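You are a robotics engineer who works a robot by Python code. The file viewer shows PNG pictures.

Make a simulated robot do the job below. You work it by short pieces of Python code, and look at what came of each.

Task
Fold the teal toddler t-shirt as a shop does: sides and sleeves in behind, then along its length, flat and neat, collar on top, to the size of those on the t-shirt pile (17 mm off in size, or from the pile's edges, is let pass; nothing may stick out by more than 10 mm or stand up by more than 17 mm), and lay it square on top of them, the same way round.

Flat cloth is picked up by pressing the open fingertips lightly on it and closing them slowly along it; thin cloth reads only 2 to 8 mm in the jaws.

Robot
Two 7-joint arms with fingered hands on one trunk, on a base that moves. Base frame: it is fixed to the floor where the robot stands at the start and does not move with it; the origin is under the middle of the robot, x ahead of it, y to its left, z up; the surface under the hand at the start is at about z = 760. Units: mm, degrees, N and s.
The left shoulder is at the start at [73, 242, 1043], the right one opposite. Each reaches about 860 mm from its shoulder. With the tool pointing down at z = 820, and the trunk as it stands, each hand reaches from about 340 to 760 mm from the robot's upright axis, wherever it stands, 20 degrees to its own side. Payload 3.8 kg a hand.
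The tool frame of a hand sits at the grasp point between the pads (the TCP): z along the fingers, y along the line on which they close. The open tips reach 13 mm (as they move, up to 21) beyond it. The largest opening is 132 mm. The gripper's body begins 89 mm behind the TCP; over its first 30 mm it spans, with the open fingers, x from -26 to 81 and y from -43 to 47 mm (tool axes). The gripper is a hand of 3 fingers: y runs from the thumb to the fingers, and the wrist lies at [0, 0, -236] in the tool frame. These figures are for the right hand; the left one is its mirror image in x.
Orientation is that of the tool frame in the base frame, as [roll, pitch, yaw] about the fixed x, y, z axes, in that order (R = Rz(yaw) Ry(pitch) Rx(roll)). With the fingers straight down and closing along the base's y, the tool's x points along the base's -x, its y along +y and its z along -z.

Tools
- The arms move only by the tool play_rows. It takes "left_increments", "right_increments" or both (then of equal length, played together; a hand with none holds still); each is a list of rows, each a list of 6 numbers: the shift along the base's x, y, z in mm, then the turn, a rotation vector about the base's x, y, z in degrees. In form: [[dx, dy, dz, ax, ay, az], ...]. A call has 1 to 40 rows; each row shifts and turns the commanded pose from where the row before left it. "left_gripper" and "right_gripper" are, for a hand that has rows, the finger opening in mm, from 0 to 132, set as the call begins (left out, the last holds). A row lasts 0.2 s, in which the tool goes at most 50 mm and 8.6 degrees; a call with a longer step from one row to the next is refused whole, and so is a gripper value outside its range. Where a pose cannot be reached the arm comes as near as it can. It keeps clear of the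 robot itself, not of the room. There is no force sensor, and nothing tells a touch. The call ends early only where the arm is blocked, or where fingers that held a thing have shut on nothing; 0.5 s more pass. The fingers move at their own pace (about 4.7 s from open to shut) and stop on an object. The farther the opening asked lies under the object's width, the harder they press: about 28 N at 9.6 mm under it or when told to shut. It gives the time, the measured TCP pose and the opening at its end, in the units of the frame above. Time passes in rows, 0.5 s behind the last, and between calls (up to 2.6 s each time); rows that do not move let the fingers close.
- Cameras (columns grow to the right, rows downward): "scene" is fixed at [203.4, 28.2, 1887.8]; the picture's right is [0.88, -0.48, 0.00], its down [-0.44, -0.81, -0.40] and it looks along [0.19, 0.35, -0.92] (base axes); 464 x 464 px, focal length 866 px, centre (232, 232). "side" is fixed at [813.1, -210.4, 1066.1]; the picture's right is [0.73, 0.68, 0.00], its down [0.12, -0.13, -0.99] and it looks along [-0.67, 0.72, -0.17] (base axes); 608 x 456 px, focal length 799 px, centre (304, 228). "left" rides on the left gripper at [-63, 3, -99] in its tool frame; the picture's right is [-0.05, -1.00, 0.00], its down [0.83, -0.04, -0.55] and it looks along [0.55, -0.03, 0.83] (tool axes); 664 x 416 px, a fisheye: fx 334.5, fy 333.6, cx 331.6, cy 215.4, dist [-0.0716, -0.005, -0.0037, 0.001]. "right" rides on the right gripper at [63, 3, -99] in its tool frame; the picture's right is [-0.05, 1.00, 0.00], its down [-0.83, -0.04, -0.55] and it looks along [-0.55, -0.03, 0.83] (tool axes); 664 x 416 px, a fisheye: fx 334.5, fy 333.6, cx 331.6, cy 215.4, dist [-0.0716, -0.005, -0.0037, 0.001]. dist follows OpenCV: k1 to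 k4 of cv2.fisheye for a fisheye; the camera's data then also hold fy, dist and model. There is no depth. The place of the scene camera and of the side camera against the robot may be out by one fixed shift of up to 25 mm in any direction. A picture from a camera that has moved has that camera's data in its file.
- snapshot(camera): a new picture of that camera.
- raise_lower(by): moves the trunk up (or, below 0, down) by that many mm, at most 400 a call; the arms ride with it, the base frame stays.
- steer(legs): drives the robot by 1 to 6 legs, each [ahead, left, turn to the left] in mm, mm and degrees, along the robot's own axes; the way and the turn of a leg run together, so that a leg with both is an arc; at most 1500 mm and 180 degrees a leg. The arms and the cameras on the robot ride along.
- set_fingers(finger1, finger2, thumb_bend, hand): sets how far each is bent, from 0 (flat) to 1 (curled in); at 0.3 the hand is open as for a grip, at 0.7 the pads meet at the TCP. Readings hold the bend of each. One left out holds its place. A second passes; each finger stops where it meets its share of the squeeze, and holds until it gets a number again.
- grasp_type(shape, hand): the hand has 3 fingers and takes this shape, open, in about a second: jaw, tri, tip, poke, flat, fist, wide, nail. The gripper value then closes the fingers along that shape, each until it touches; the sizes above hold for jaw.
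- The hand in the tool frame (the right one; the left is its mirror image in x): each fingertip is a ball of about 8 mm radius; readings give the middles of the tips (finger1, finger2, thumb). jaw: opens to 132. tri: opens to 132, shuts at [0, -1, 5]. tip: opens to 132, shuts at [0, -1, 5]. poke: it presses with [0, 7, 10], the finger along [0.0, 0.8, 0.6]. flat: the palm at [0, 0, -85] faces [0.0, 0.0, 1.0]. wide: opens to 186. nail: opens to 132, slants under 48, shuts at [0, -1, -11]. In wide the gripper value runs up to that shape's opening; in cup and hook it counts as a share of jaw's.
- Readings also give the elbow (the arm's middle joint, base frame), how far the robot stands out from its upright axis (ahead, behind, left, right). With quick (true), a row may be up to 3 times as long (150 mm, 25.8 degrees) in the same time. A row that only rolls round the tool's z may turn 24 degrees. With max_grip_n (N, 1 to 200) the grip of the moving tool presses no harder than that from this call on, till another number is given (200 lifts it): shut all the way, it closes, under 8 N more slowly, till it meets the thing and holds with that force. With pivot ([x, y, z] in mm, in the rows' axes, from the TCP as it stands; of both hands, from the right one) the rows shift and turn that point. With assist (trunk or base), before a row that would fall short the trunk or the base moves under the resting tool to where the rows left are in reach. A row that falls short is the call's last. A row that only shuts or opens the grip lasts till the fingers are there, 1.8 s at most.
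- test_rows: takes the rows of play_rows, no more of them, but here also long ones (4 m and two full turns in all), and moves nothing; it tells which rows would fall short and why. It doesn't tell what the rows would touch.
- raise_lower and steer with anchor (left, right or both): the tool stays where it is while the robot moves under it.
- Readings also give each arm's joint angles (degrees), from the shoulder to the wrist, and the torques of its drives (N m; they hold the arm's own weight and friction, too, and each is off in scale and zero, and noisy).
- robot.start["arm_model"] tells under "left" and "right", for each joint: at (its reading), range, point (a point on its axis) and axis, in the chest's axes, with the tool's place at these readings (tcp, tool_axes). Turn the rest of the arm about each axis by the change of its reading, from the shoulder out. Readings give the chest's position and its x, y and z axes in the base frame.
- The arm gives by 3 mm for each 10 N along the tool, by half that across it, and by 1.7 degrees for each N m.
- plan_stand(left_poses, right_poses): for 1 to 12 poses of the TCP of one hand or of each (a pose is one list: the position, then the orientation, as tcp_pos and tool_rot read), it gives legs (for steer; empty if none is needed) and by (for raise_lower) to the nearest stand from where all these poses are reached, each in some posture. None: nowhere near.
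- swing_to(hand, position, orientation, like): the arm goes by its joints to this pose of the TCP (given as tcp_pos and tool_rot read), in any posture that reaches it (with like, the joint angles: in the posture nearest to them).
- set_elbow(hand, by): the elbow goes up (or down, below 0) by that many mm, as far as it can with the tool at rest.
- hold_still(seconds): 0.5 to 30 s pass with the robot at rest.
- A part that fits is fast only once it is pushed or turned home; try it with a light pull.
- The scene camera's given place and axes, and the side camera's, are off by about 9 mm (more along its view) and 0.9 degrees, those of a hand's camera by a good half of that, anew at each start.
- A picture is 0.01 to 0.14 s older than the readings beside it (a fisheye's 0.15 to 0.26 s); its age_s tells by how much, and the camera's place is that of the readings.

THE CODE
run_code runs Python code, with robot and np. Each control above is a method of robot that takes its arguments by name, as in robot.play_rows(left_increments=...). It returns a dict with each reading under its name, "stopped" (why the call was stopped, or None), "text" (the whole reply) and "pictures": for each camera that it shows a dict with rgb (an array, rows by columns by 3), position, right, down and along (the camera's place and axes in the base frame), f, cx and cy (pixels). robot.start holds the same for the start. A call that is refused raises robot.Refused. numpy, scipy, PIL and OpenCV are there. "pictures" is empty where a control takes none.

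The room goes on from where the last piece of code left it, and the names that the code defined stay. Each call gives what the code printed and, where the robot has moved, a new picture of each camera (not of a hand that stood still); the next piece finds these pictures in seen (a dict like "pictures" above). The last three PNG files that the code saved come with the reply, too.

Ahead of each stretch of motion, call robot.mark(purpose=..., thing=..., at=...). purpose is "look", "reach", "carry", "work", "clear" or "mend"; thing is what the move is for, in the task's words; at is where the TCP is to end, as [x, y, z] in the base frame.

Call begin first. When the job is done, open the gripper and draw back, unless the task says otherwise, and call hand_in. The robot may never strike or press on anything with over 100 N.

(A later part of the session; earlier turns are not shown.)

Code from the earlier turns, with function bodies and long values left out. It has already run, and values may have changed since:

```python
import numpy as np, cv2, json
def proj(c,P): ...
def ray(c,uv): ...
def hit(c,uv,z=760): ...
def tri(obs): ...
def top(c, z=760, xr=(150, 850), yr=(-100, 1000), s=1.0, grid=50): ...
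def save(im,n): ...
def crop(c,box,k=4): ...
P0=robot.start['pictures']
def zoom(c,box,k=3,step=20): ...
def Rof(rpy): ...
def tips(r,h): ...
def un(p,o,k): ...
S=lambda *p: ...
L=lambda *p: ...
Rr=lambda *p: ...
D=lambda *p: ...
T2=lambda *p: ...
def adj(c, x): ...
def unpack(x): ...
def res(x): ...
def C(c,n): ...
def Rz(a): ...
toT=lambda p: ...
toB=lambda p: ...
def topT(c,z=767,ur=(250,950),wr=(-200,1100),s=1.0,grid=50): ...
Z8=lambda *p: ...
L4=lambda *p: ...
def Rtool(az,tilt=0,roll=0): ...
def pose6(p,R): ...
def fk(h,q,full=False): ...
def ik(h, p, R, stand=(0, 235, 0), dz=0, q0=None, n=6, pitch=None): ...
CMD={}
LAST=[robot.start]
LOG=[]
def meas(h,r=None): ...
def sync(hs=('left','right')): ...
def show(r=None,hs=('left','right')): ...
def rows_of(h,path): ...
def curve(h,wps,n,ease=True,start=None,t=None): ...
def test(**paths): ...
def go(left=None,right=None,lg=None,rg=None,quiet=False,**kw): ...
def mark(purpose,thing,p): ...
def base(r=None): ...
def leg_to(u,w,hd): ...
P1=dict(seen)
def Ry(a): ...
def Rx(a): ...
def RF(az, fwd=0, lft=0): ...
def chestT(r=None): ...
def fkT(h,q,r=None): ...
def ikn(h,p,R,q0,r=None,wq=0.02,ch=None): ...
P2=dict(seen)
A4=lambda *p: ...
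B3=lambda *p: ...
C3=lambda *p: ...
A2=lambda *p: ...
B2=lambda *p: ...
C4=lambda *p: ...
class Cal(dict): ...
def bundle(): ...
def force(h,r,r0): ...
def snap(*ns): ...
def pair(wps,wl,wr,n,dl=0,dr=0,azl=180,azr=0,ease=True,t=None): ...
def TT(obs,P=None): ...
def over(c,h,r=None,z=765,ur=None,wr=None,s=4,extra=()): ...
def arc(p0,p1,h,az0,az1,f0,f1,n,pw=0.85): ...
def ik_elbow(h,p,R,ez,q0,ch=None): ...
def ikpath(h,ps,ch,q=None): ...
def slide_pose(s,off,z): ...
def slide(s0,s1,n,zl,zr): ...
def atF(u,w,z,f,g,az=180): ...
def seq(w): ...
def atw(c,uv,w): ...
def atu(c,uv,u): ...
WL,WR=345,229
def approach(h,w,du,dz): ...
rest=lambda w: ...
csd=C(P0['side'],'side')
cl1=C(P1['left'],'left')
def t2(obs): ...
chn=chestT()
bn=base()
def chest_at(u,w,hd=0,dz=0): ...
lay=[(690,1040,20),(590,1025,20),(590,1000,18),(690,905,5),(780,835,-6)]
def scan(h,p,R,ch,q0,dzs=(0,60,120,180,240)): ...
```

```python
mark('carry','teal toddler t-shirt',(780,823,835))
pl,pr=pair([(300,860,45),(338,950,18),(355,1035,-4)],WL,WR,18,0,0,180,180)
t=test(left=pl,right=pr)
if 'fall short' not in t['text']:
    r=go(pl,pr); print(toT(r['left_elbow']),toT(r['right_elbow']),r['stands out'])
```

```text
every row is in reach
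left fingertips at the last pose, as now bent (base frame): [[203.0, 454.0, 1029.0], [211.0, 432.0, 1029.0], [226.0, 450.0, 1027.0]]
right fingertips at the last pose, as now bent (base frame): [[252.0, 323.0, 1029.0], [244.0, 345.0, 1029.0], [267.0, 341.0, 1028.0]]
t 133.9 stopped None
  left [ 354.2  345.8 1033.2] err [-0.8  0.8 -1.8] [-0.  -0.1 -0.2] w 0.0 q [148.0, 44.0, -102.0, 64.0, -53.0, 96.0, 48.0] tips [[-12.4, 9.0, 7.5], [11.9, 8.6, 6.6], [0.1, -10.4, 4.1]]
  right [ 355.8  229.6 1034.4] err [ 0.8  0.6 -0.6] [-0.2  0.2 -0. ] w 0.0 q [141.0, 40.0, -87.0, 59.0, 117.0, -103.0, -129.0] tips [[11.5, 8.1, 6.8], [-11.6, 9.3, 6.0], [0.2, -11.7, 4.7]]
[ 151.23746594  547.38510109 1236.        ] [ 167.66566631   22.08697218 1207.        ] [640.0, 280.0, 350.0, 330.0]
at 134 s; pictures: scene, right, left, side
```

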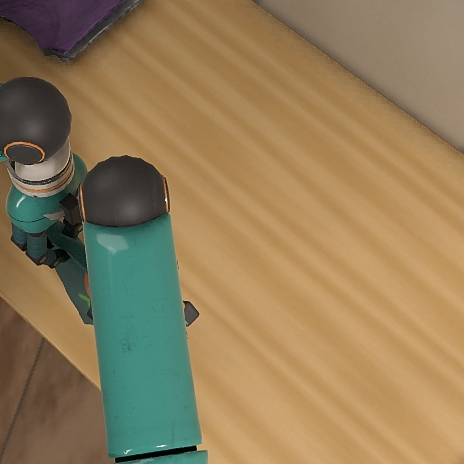

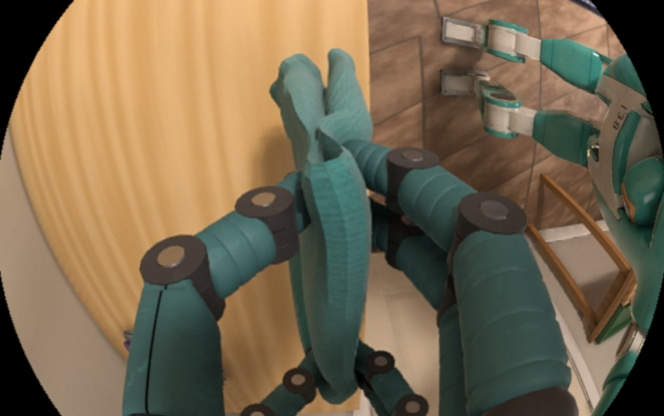

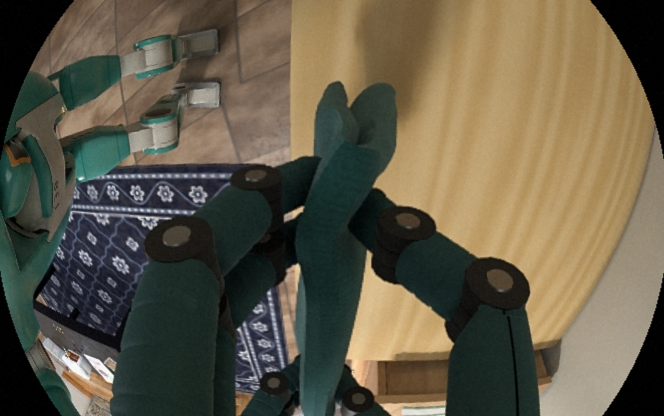

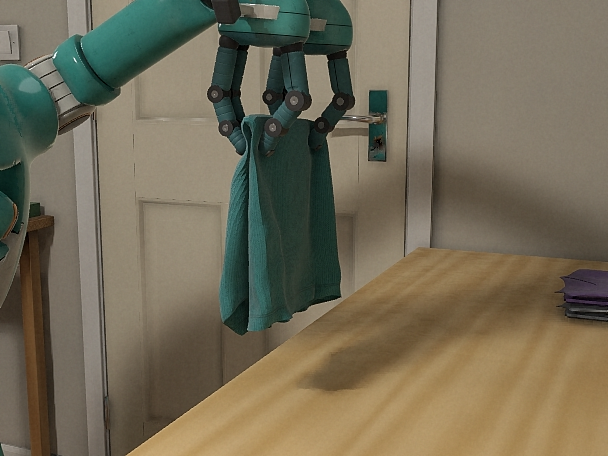

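```python
P31=dict(seen); csd=C(P31['side'],'side')
save(zoom(P31['side'],(190,90,380,350),4),'a.png')
print('collar tip R',atw(csd,(241,334),228),'shoulder R',atw(csd,(222,319),197),'hem R',atw(csd,(252,331),200),'hem L',atw(csd,(341,296),368),'apex R',atw(csd,(250,116),205))
print(TT({'side':(222,319),'right':(333,50)},P31),TT({'side':(252,331),'right':(297,55)},P31),TT({'side':(341,296),'left':(388,86)},P31))
```

```text
collar tip R [336.6 228.  836.5] shoulder R [331.9 197.  860.1] hem R [363.1 200.  850.7] hem L [393.6 368.  848.6] apex R [ 360.6  205.  1057.5]
(array([340.9, 189.4, 863.2]), array([4.4, 5.2])) (array([370.7, 192.8, 854.1]), array([3.8, 4.4])) (array([390.5, 361.6, 849.7]), array([4.4, 5.9]))
at 134 s; pictures: a.png
```

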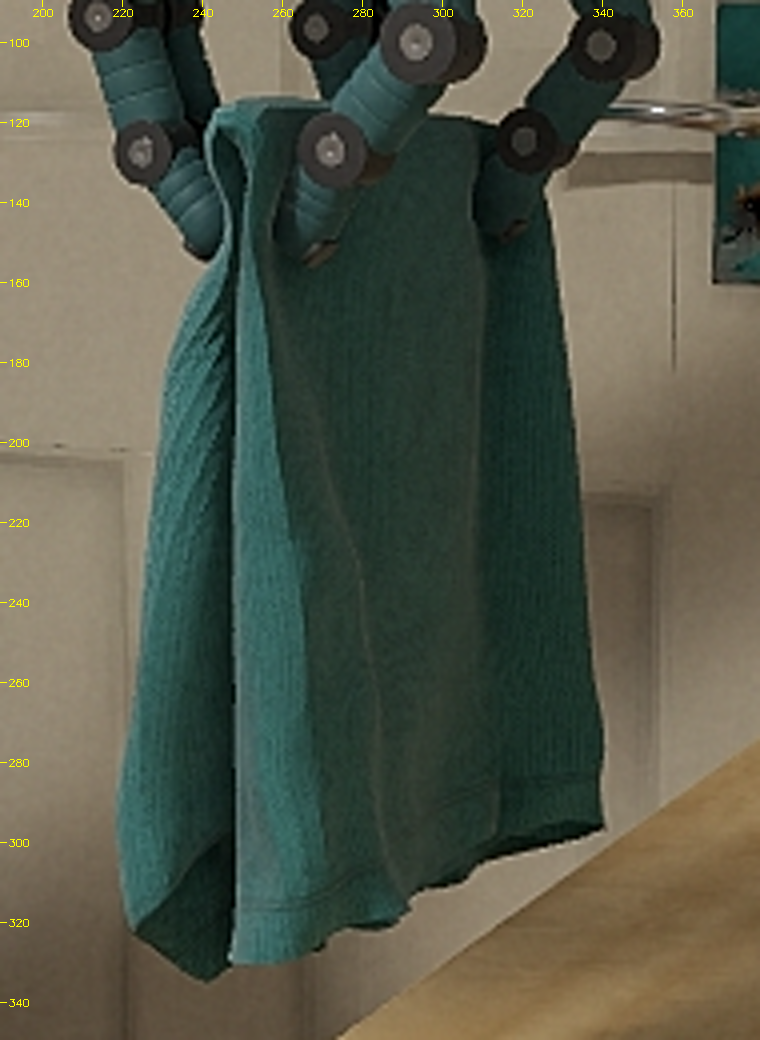

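```python
mark('carry','teal toddler t-shirt',(780,827,835))
r=robot.steer(legs=[leg_to(70,715,0)]); LAST[0]=r; LOG.append(r); sync(); print(base(),r['stopped']); show(); print(toT(r['left_elbow']),toT(r['right_elbow']),r['stands out'])
```

```text
[ 67.39783982 716.13692209   0.        ] None
t 138.4 stopped None
  left [ 633.3  781.1 1033.9] err [0. 0. 0.] [0. 0. 0.] w 0.0 q [148.0, 44.0, -101.0, 64.0, -53.0, 96.0, 47.0] tips [[-12.4, 9.0, 7.5], [11.9, 8.6, 6.6], [0.1, -10.4, 4.1]]
  right [ 634.9  665.2 1034.4] err [0. 0. 0.] [0. 0. 0.] w 0.0 q [141.0, 40.0, -87.0, 60.0, 117.0, -103.0, -129.0] tips [[11.5, 8.1, 6.8], [-11.6, 9.3, 6.0], [0.2, -11.7, 4.7]]
[ 431.17656635  982.90537623 1235.9       ] [ 446.3489643   457.95790425 1207.        ] [640.0, 280.0, 350.0, 330.0]
at 138 s; pictures: scene, right, left, side
```

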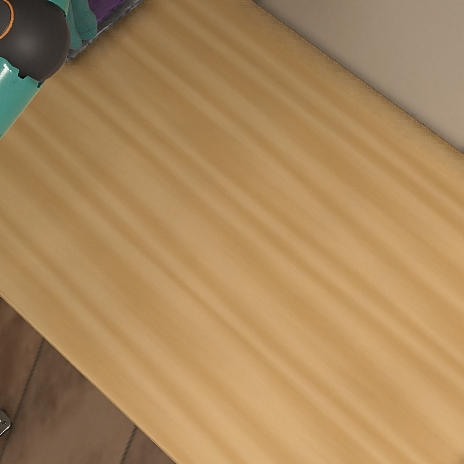

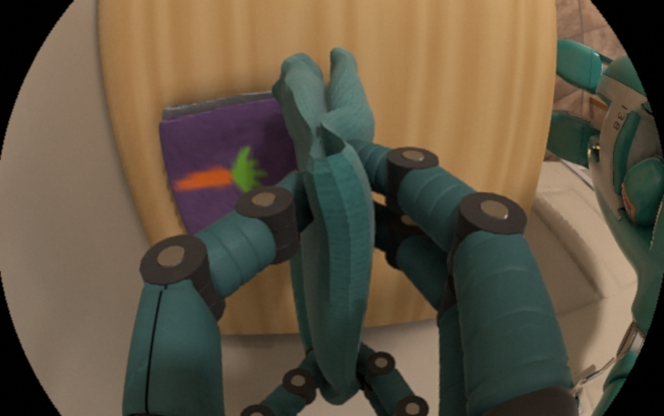

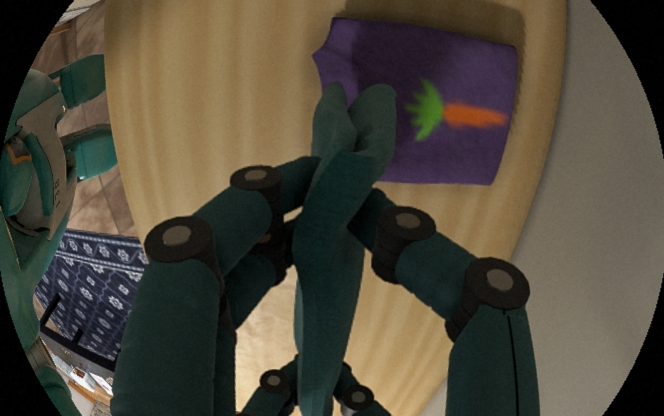

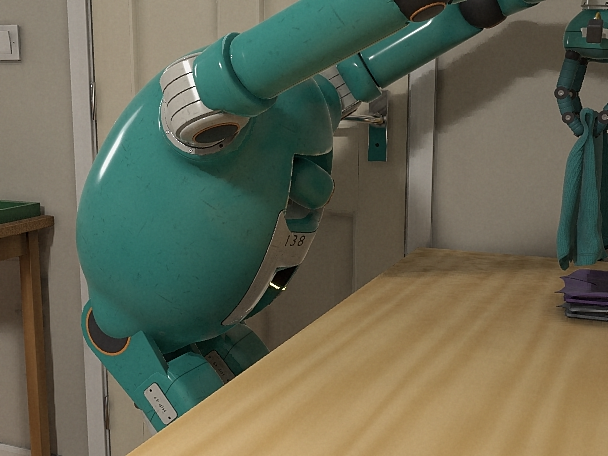

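```python
P32=dict(seen); csd=C(P32['side'],'side'); cr=C(P32['right'],'right'); cl=C(P32['left'],'left')
save(np.hstack([topT(cl,800,(550,880),(640,900),3,25),topT(cr,800,(550,880),(640,900),3,25)]),'a.png')
print('farR',TT({'left':(490,185),'right':(161,123)},P32),'carrot tip',TT({'left':(507,119),'right':(176,186)},P32),'leafR',TT({'left':(418,141),'right':(246,147)},P32))
print('body',[atw(csd,uv,716) for uv in [(333,190),(300,268),(262,305),(240,322)]],'thigh',[atw(csd,uv,w) for uv,w in [((268,350),820),((222,383),610),((252,330),820)]])
save(zoom(P32['side'],(500,80,608,340),4),'b.png')
```

```text
farR (array([808.8, 686.3, 801.9]), array([4.4, 4.7])) carrot tip (array([812. , 769.3, 797.9]), array([4.2, 3.9])) leafR (array([712.3, 729.5, 802.9]), array([5.9, 5.8]))
body [array([251.9, 716. , 924.9]), array([194.9, 716. , 792.5]), array([124.8, 716. , 722. ]), array([ 82.5, 716. , 687.2])] thigh [array([ 86.3, 820. , 605.5]), array([103.5, 610. , 616.7]), array([ 53.5, 820. , 640.2])]
at 138 s; pictures: a.png, b.png
```

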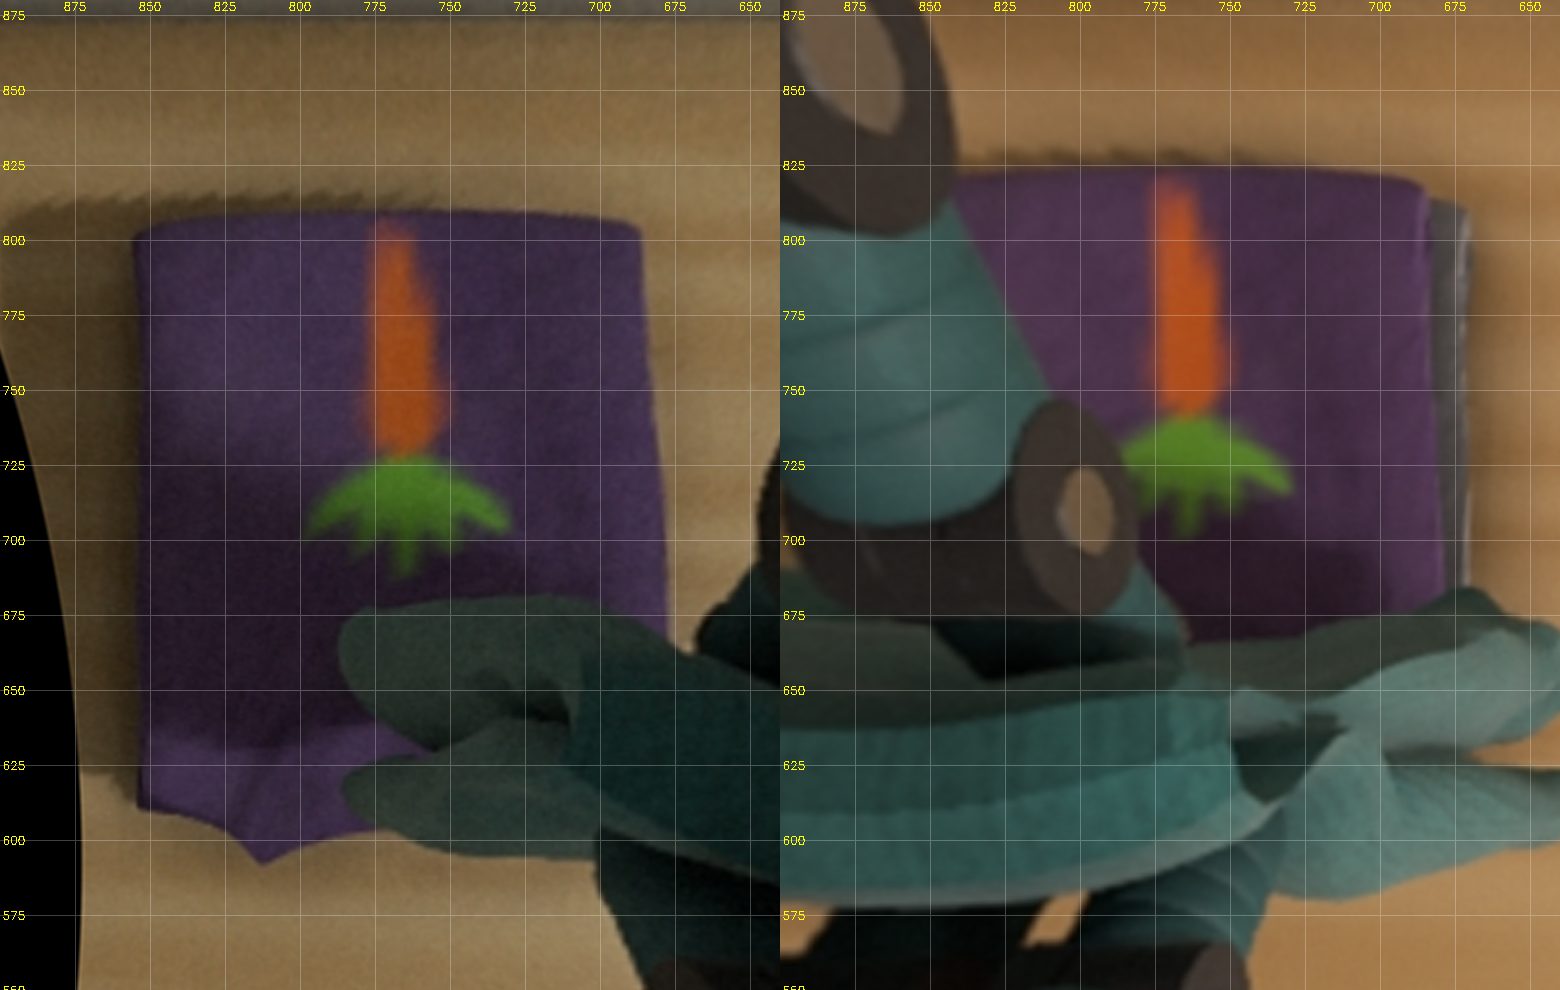

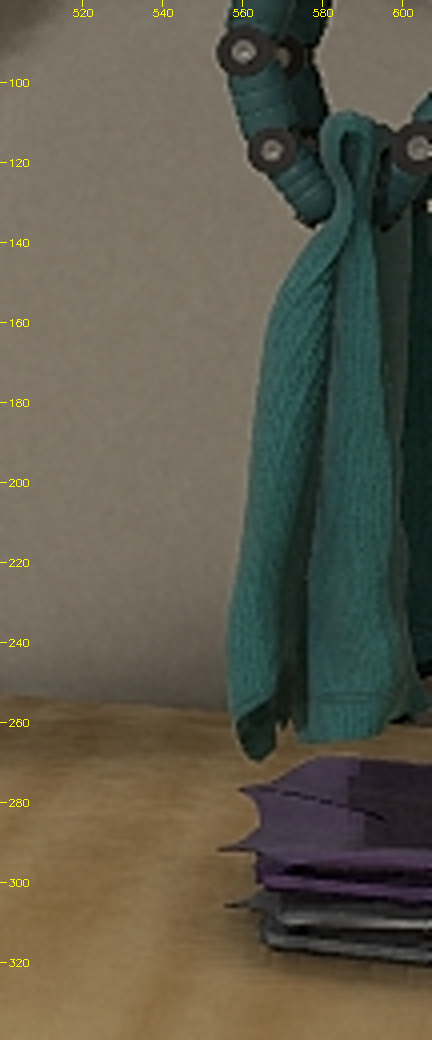

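```python
WL,WR=827,711
pl,pr=pair([(590,1022,-14),(574,982,-19)],WL,WR,9,0,0,180,180)
# shift sideways first, while still high
def with_w(path,w0,w1):
    n=len(path); return [(np.array([p[0],w0+(w1-w0)*min(1,np.sin(np.pi/2*min(1,(i+1)/(n*0.7)))**2),p[2]]),R) for i,(p,R) in enumerate(path)]
pl=with_w(pl,CMD['left'][0][1],WL); pr=with_w(pr,CMD['right'][0][1],WR)
nxt=[(620,968,-14),(660,948,-8),(700,918,-2)]
t=test(left=pl+[((u,WL,z),RF(180,f)) for u,z,f in nxt],right=pr+[((u,WR,z),RF(180,f)) for u,z,f in nxt])
ikpath('left',pl[2::3]+[((u,WL,z),RF(180,f)) for u,z,f in nxt],chestT())
if 'fall short' not in t['text']:
    r=go(pl,pr); print(toT(r['left_elbow']),toT(r['right_elbow']),r['stands out'])
```

```text
every row is in reach
left fingertips at the last pose, as now bent (base frame): [[362.0, 1025.0, 911.0], [370.0, 1003.0, 911.0], [385.0, 1021.0, 912.0]]
right fingertips at the last pose, as now bent (base frame): [[410.0, 894.0, 911.0], [401.0, 916.0, 912.0], [424.0, 912.0, 913.0]]
   left [ 612.  802. 1032.] 0.0 [ 148.   48. -101.   68.  -51.   98.   48.] [ 427. 1004. 1236.]
   left [ 583.  827. 1012.] 0.0 [ 145.   52. -102.   73.  -47.  100.   48.] [ 426. 1028. 1226.]
   left [574. 827. 982.] 0.0 [ 143.   52. -103.   75.  -46.   99.   49.] [ 433. 1031. 1212.]
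   left [620 827 968] 0.0 [ 141.   48. -104.   67.  -50.   96.   44.] [ 443. 1013. 1202.]
   left [660 827 948] 0.0 [ 139.   45. -104.   62.  -55.   92.   40.] [ 450. 1001. 1191.]
   left [700 827 918] 0.0 [ 136.   43. -105.   58.  -59.   85.   38.] [ 459.  991. 1173.]
t 141.9 stopped None
  left [574.3 827.5 981.6] err [ 0.3  0.5 -0.4] [ 0.1  0.2 -0.2] w 0.0 q [142.0, 52.0, -102.0, 75.0, -47.0, 99.0, 49.0] tips [[-12.4, 9.0, 7.5], [11.9, 8.6, 6.6], [0.2, -9.5, 4.1]]
  right [574.2 712.2 981.6] err [ 0.2  1.2 -0.4] [ 0.  -0.2  0. ] w 0.0 q [136.0, 35.0, -86.0, 61.0, 126.0, -104.0, -121.0] tips [[11.5, 8.1, 6.8], [-11.6, 9.3, 6.0], [0.2, -11.7, 4.7]]
[ 434.06161438 1031.76524216 1210.        ] [ 461.84559183  482.11457073 1173.        ] [650.0, 280.0, 400.0, 310.0]
at 142 s; pictures: scene, right, left, side
```

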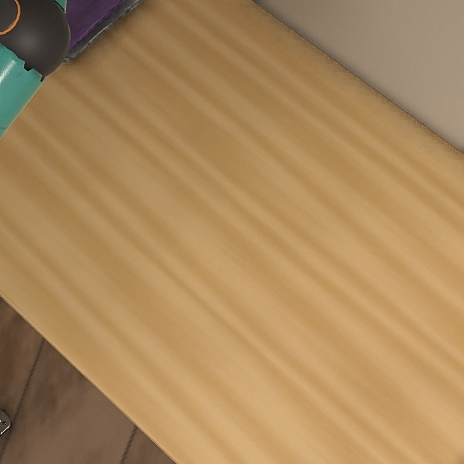

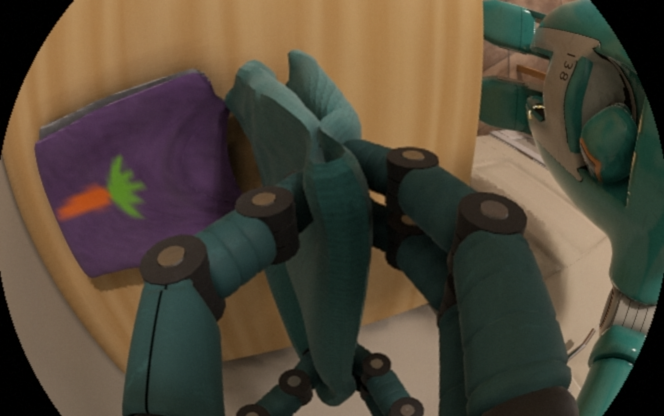

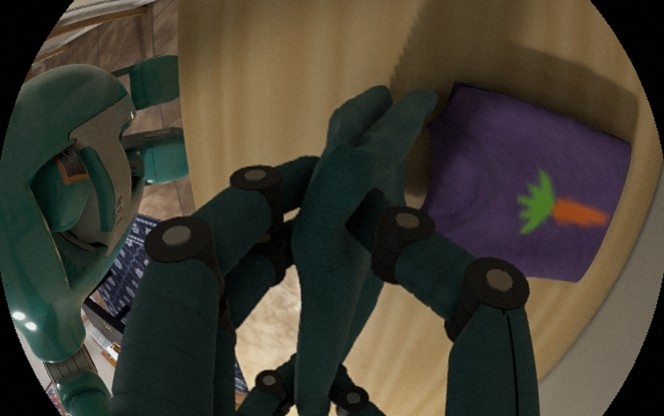

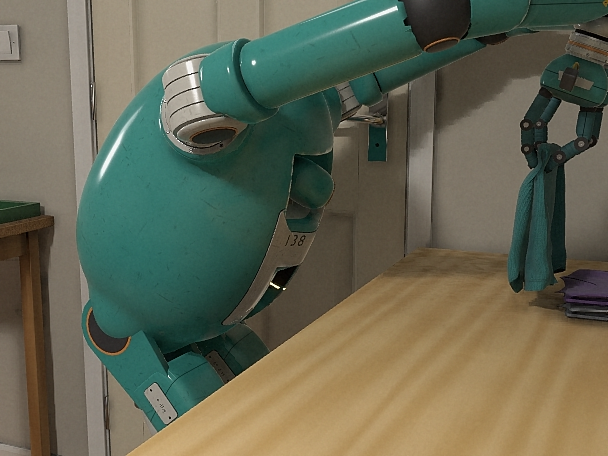

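```python
show()
P=snap('scene','side','left','right')
print(type(P), list(P.keys()) if isinstance(P,dict) else len(P))
import inspect
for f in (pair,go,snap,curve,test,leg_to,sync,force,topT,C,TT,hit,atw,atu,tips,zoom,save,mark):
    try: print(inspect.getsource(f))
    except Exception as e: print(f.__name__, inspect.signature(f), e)
```

```text
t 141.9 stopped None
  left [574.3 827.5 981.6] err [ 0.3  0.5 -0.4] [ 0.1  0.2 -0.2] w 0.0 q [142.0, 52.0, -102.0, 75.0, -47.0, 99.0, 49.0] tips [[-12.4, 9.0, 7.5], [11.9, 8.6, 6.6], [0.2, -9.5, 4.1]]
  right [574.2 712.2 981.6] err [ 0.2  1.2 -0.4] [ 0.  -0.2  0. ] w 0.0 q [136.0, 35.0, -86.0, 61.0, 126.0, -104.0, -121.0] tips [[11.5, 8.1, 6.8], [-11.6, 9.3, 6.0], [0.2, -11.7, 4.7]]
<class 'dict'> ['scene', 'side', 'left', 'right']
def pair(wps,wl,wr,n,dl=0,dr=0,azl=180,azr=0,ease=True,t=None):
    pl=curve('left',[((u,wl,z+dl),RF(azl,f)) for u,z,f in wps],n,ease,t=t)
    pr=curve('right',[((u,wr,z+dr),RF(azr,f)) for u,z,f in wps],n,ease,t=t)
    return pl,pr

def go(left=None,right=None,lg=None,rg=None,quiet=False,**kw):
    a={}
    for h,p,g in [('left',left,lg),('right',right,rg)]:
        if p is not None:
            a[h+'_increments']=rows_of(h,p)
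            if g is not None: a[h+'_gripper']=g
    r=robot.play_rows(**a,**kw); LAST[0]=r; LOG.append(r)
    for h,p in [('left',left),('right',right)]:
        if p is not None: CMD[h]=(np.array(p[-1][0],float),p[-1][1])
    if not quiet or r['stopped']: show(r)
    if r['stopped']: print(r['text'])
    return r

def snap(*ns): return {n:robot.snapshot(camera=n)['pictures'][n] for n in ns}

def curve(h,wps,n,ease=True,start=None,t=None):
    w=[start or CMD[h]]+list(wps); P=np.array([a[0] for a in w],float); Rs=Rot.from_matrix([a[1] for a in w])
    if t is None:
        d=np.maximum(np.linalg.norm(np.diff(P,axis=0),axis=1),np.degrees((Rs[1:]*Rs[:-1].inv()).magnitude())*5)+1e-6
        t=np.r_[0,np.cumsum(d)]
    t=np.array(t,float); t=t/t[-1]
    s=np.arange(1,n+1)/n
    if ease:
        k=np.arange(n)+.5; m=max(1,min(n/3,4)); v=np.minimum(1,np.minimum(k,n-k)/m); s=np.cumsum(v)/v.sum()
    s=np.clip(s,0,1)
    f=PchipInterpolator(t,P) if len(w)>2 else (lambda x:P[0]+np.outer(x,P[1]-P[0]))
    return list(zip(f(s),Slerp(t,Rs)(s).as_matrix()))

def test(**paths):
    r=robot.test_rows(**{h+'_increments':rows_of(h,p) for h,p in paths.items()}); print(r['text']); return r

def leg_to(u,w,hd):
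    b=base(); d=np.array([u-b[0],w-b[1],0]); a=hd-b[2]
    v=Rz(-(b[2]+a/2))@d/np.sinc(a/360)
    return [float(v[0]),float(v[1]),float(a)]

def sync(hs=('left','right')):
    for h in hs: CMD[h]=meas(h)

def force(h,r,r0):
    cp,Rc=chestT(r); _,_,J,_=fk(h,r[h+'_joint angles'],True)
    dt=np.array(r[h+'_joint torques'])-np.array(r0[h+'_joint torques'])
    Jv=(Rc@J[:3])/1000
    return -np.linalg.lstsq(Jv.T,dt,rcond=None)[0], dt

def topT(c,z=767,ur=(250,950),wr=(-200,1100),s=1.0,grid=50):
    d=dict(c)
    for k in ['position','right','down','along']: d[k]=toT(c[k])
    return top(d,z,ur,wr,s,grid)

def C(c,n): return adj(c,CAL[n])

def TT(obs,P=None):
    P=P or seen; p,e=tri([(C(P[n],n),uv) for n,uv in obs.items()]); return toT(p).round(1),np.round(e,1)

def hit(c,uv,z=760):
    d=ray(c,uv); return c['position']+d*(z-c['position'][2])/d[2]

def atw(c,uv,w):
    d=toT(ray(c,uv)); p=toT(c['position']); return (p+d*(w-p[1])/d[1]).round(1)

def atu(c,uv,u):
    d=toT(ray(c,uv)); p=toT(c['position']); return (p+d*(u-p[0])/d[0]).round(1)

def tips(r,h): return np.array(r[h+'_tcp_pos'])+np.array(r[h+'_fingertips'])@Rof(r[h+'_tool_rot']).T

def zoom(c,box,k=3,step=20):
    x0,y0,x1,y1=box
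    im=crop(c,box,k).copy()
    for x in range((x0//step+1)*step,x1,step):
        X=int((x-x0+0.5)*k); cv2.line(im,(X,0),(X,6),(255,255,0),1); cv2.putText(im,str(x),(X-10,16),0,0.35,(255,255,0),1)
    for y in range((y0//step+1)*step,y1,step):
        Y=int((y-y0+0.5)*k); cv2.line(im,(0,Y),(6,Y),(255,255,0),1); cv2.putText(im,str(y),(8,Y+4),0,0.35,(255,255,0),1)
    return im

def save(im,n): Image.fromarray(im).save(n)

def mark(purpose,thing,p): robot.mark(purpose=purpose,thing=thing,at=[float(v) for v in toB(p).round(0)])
at 142 s; pictures: none, as the robot has not moved
```

```python
save(P['side']['rgb'],'a.png'); save(np.vstack([P['left']['rgb'],P['right']['rgb']]),'b.png'); save(P['scene']['rgb'],'c.png')
r=LAST[0]
print({k:v for k,v in r.items() if k not in('pictures','text')})
```

```text
{'stopped': None, 'clock': 141.9, 'left_tcp_pos': [256.6, 974.0, 981.6], 'left_tool_rot': [160.8, 0.1, -70.2], 'left_width': 0.0, 'left_shape': 'jaw', 'left_bend': [0.68, 0.69, 0.7], 'left_fingertips': [[-12.4, 9.0, 7.5], [11.9, 8.6, 6.6], [0.2, -9.5, 4.1]], 'left_joint angles': [142.0, 51.7, -101.8, 75.0, -46.8, 99.2, 48.8], 'left_joint torques': [14.92, 4.04, 5.28, -2.63, 0.01, 0.37, 0.08], 'left_elbow': [55.0, 1118.0, 1210.0], 'right_tcp_pos': [296.0, 865.6, 981.6], 'right_tool_rot': [161.2, 0.0, -70.0], 'right_width': 0.0, 'right_shape': 'jaw', 'right_bend': [0.69, 0.69, 0.7], 'right_fingertips': [[11.5, 8.1, 6.8], [-11.6, 9.3, 6.0], [0.2, -11.7, 4.7]], 'right_joint angles': [135.8, 34.6, -85.7, 61.4, 126.0, -104.5, -121.4], 'right_joint torques': [17.93, 6.17, 5.46, -1.6, 0.14, -0.3, 0.04], 'right_elbow': [269.1, 611.0, 1173.0], "left joints allow a turn about the tool's z of": [230.0, -140.0], "right joints allow a turn about the tool's z of": [310.0, -50.0], 'trunk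 travel left (down, up)': [-356.0, 125.0], 'robot x, y, heading': [-181.5, 696.3, 20.0], 'stands out': [650.0, 280.0, 400.0, 310.0], 'chest position': [-140.9, 707.6, 1055.3], 'chest axes': [[0.826, 0.299, -0.4778], [-0.3403, 0.9403, 0.0], [0.4493, 0.1626, 0.8785]]}
at 142 s; pictures: a.png, b.png, c.png
```

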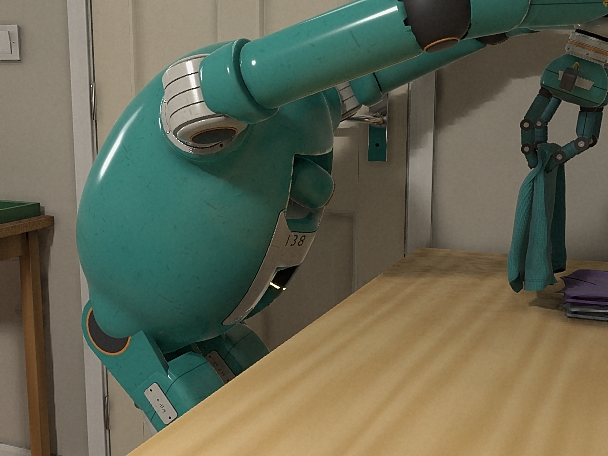

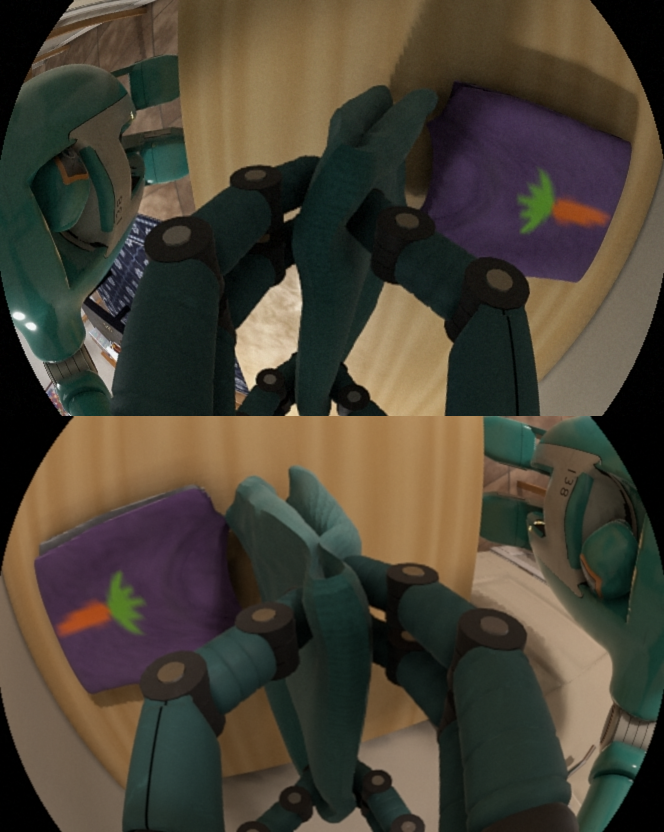

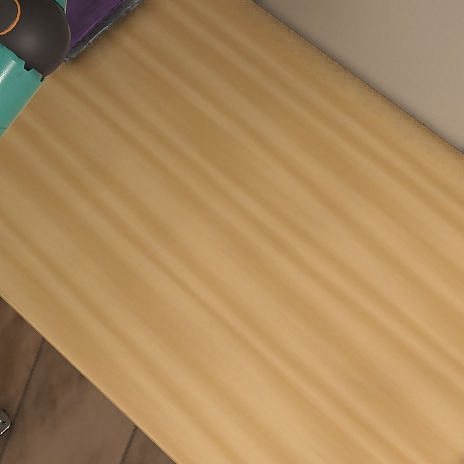

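```python
save(zoom(P['side'],(470,120,608,340),4),'a.png')
c=C(P['side'],'side')
for nm,uv in dict(hem=(556,283),col=(535,291),col2=(515,291),pile=(563,279),pile2=(566,300)).items():
    print(nm,atw(c,uv,682),atw(c,uv,767),atw(c,uv,854))
pl,pr=pair([(620,968,-14),(660,948,-8),(700,918,-2)],WL,WR,12,0,0,180,180)
_=test(left=pl,right=pr)
ch=chestT()
ikpath('left',pl[::3]+[pl[-1]],ch);ikpath('right',pr[::3]+[pr[-1]],ch)
```

```text
hem [602.4 682.  813.7] [595.4 767.  794. ] [588.2 854.  773.8]
col [574.4 682.  799.2] [565.3 767.  778.5] [555.9 854.  757.2]
col2 [546.5 682.  796.5] [535.4 767.  775.5] [523.9 854.  754. ]
pile [611.5 682.  820.3] [605.2 767.  801.1] [598.6 854.  781.5]
pile2 [617.2 682.  790.4] [611.2 767.  769. ] [605.1 854.  747.1]
every row is in reach
left fingertips at the last pose, as now bent (base frame): [[362.0, 1025.0, 911.0], [370.0, 1003.0, 911.0], [384.0, 1020.0, 914.0]]
right fingertips at the last pose, as now bent (base frame): [[411.0, 894.0, 912.0], [401.0, 916.0, 913.0], [424.0, 912.0, 913.0]]
   left [576. 827. 982.] 0.0 [ 142.   52. -102.   75.  -47.   99.   49.] [ 434. 1032. 1210.]
   left [608. 827. 972.] 0.0 [ 141.   49. -102.   69.  -50.   98.   45.] [ 441. 1019. 1203.]
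   left [657. 827. 950.] 0.0 [ 139.   46. -103.   63.  -55.   92.   41.] [ 450. 1003. 1190.]
   left [693. 827. 924.] 0.0 [ 136.   43. -104.   59.  -59.   87.   39.] [ 458.  993. 1175.]
   left [700. 827. 918.] 0.0 [ 136.   43. -104.   58.  -60.   85.   38.] [ 459.  992. 1172.]
   right [576. 711. 982.] 0.0 [ 136.   34.  -86.   61.  126. -105. -122.] [ 462.  483. 1173.]
   right [608. 711. 972.] 0.0 [ 136.   32.  -87.   54.  122. -104. -127.] [ 463.  498. 1167.]
   right [657. 711. 950.] 0.0 [ 134.   28.  -90.   45.  117.  -99. -134.] [ 465.  518. 1155.]
   right [693. 711. 924.] 0.0 [ 133.   25.  -91.   39.  113.  -94. -138.] [ 467.  533. 1140.]
   right [700. 711. 918.] 0.0 [ 132.   24.  -92.   38.  112.  -93. -139.] [ 467.  535. 1136.]
at 142 s; pictures: scene, side, a.png
```

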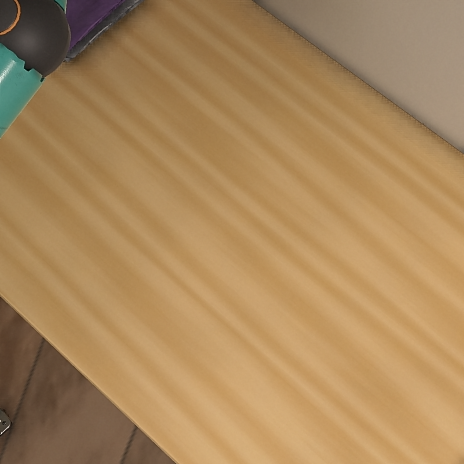

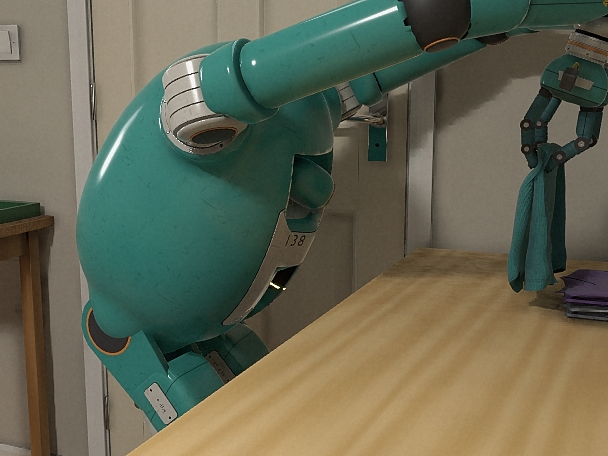

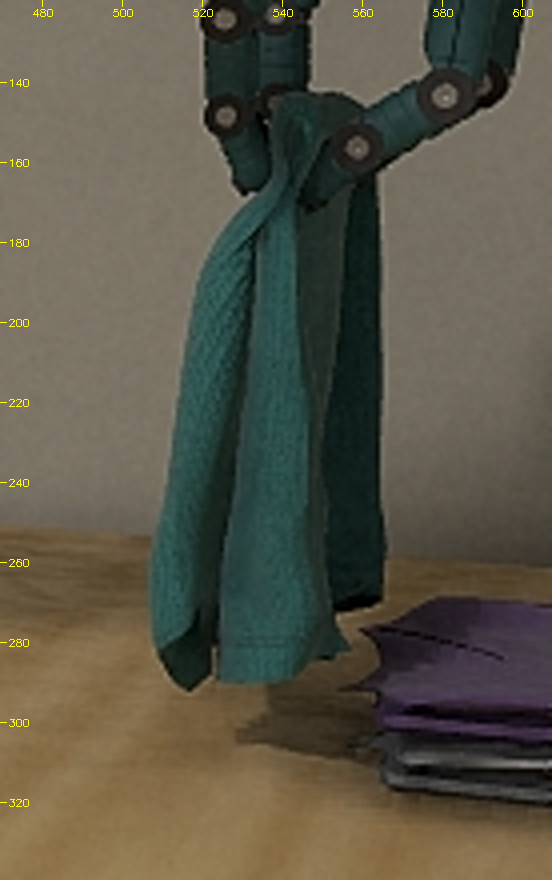

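```python
mark('carry','teal toddler t-shirt',(700,769,918))
r=go(pl,pr)
P=snap('scene','side','left','right')
save(zoom(P['side'],(470,120,608,340),4),'a.png')
```

```text
t 145.3 stopped None
  left [700.2 827.6 917.6] err [ 0.2  0.6 -0.4] [-0.1  0.2  0.1] w 0.0 q [134.0, 43.0, -103.0, 58.0, -61.0, 86.0, 38.0] tips [[-12.4, 9.0, 7.5], [11.9, 8.6, 6.6], [0.3, -11.1, 5.2]]
  right [700.1 712.  918.1] err [0.1 1.  0.1] [0.1 0.  0. ] w 0.0 q [131.0, 24.0, -89.0, 38.0, 110.0, -94.0, -138.0] tips [[11.5, 8.1, 6.8], [-11.6, 9.3, 6.0], [0.2, -11.7, 4.7]]
at 145 s; pictures: scene, right, left, side, a.png
```

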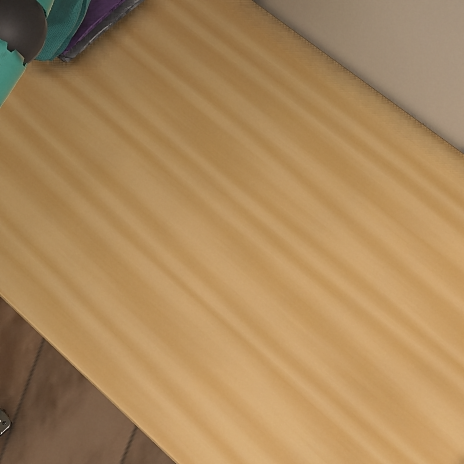

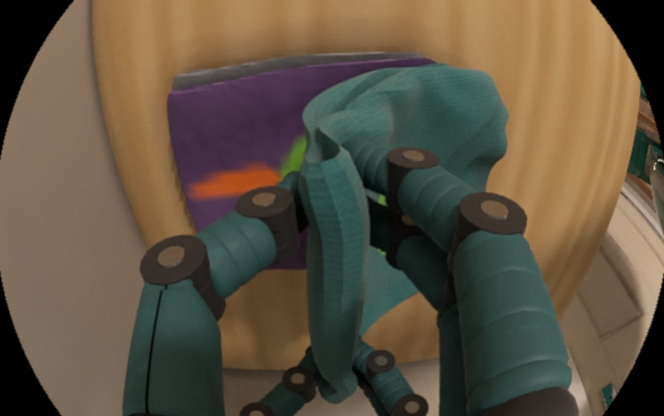

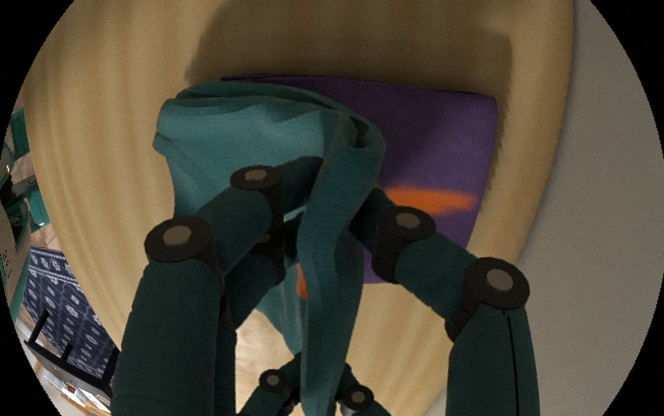

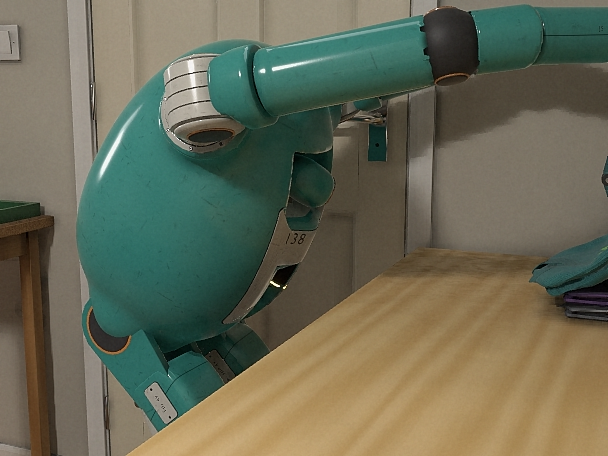

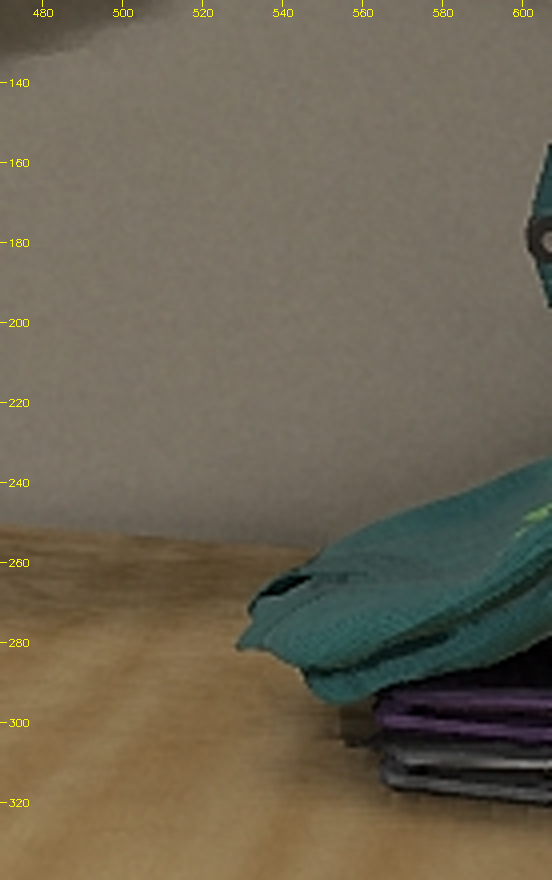

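```python
c=C(P['side'],'side')
for nm,uv in dict(tip=(529,281),sh=(545,287),hem=(547,293),tipL=(532,270)).items():
    print(nm,atw(c,uv,682),atw(c,uv,720),atw(c,uv,810),atw(c,uv,854))
print(base(),LAST[0]['stands out'],toT(LAST[0]['left_elbow']),toT(LAST[0]['right_elbow']))
pl2,pr2=pair([(745,875,-4),(780,835,-6)],WL,WR,10,0,0,180,180)
for ub in (67,120,150):
    print(ub)
    ch=chest_at(ub,716)
    ikpath('left',[CMD['left'],pl2[4],pl2[-1]],ch);ikpath('right',[CMD['right'],pr2[4],pr2[-1]],ch)
a=topT(C(P['left'],'left'),812,(520,900),(620,920),2.0,50);b=topT(C(P['right'],'right'),812,(520,900),(620,920),2.0,50)
save(np.hstack([a,b]),'a.png')
```

```text
tip [565.4 682.  813.1] [561.  720.  804.2] [550.6 810.  783.3] [545.6 854.  773.1]
sh [587.8 682.  806.4] [584.2 720.  797.4] [575.6 810.  776. ] [571.3 854.  765.5]
hem [591. 682. 798.] [587.4 720.  788.6] [579.1 810.  766.6] [575.  854.  755.8]
tipL [568.8 682.  829.5] [564.5 720.  821.2] [554.4 810.  801.6] [549.5 854.  792. ]
[ 67.50044586 716.41882988   0.        ] [700.0, 280.0, 360.0, 300.0] [ 460.56095533  993.17463541 1170.2       ] [ 467.19249467  535.39928364 1134.        ]
67
   left [700. 827. 918.] 0.0 [ 135.   42. -103.   56.  -61.   86.   38.] [ 459.  991. 1168.]
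   left [742. 827. 878.] 0.0 [ 127.   27. -103.   25.  -61.   92.   23.] [ 473.  919. 1109.]
   left [780. 827. 835.] 31.1 [122.  20. -98.  11. -65.  90.  16.] [ 472.  890. 1068.]
   right [700. 711. 918.] 0.0 [ 131.   25.  -89.   40.  110.  -93. -138.] [ 469.  532. 1135.]
   right [742. 711. 878.] 17.2 [ 127.   12.  -91.   11.  109.  -94. -154.] [ 458.  598. 1091.]
   right [780. 711. 835.] 50.4 [ 123.   12.  -91.   11.  108.  -88. -155.] [ 462.  591. 1068.]
120
   left [700. 827. 918.] 0.0 [ 138.   50. -103.   76.  -62.   82.   49.] [ 495. 1033. 1190.]
   left [742. 827. 878.] 0.0 [ 132.   42. -103.   60.  -61.   83.   40.] [ 515.  998. 1152.]
   left [780. 827. 835.] 0.0 [ 125.   30. -103.   34.  -61.   88.   27.] [ 529.  940. 1097.]
   right [700. 711. 918.] 0.0 [ 132.   36.  -89.   65.  111.  -89. -123.] [ 521.  478. 1153.]
   right [742. 711. 878.] 0.0 [ 128.   27.  -90.   45.  110.  -90. -135.] [ 527.  521. 1117.]
   right [780. 711. 835.] 11.3 [ 123.   11.  -91.   11.  109.  -93. -154.] [ 512.  599. 1068.]
150
   left [700. 827. 918.] 0.0 [ 140.   54. -104.   86.  -62.   80.   54.] [ 515. 1051. 1199.]
   left [742. 827. 878.] 0.0 [ 133.   47. -104.   72.  -62.   80.   46.] [ 537. 1022. 1165.]
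   left [780. 827. 835.] 0.0 [ 127.   38. -104.   53.  -61.   83.   36.] [ 554.  983. 1120.]
   right [700. 711. 918.] 0.0 [ 133.   39.  -89.   75.  111.  -88. -117.] [ 548.  459. 1161.]
   right [742. 711. 878.] 0.0 [ 128.   33.  -90.   59.  110.  -88. -127.] [ 557.  490. 1128.]
   right [780. 711. 835.] 0.0 [ 124.   21.  -91.   35.  109.  -90. -141.] [ 557.  544. 1086.]
at 145 s; pictures: a.png
```

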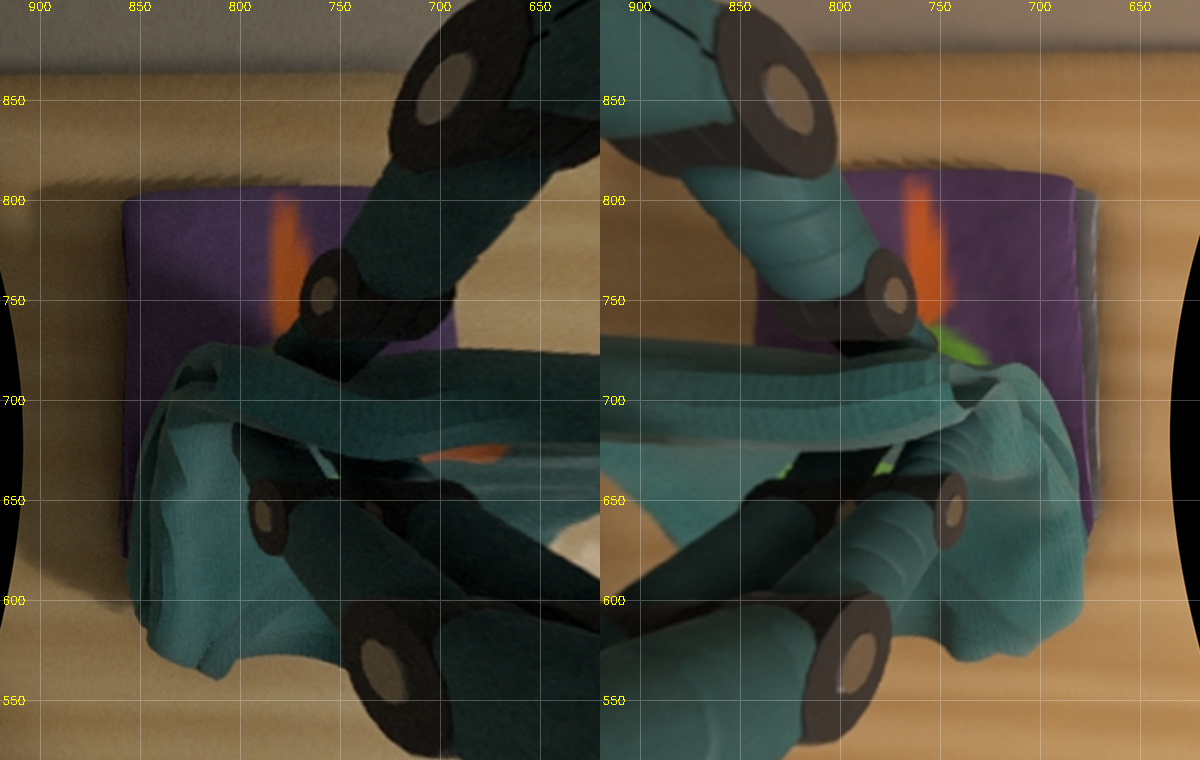

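```python
mark('carry','teal toddler t-shirt',(780,769,835))
r=robot.steer(legs=[leg_to(137,716,0)],anchor='both'); LAST[0]=r
print(r['text'][:400]); show(r)
print(base(),r['stands out'],toT(r['left_elbow']),toT(r['right_elbow']))
P=snap('scene','side','left','right')
save(zoom(P['side'],(470,120,608,340),4),'a.png')
```

```text
clock: 147.6
left_tcp_pos: [374.1, 1016.6, 918.6]
left_tool_rot: [177.8, 0.0, -69.9]
left_width: 0.0
left_shape: jaw
left_bend: [0.68, 0.69, 0.7]
left_fingertips: [[-12.4, 9.0, 7.5], [11.9, 8.6, 6.6], [0.3, -11.1, 5.2]]
left_joint angles: [140.5, 53.1, -105.9, 82.4, -60.3, 80.0, 51.1]
left_joint torques: [14.4, 3.43, 5.33, -3.63, -0.13, 0.27, 0.01]
left_elbow: [117.9, 1151.0, 1200.0]
right_tcp_pos
t 147.6 stopped None
  left [699.2 827.3 918.6] err [-0.8  0.3  0.6] [-0.   0.2  0.1] w 0.0 q [140.0, 53.0, -106.0, 82.0, -60.0, 80.0, 51.0] tips [[-12.4, 9.0, 7.5], [11.9, 8.6, 6.6], [0.3, -11.1, 5.2]]
  right [699.3 711.4 919.1] err [-0.7  0.4  1.1] [ 0.3 -0.1 -0. ] w 0.0 q [134.0, 37.0, -90.0, 70.0, 112.0, -88.0, -120.0] tips [[11.5, 8.1, 6.8], [-11.6, 9.3, 6.0], [0.2, -11.7, 4.7]]
[ 1.32404871e+02  7.12589258e+02 -1.00000000e-01] [630.0, 280.0, 410.0, 320.0] [ 504.45494496 1041.26203163 1200.        ] [ 533.70961807  466.70639977 1159.9       ]
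at 148 s; pictures: scene, side, a.png
```

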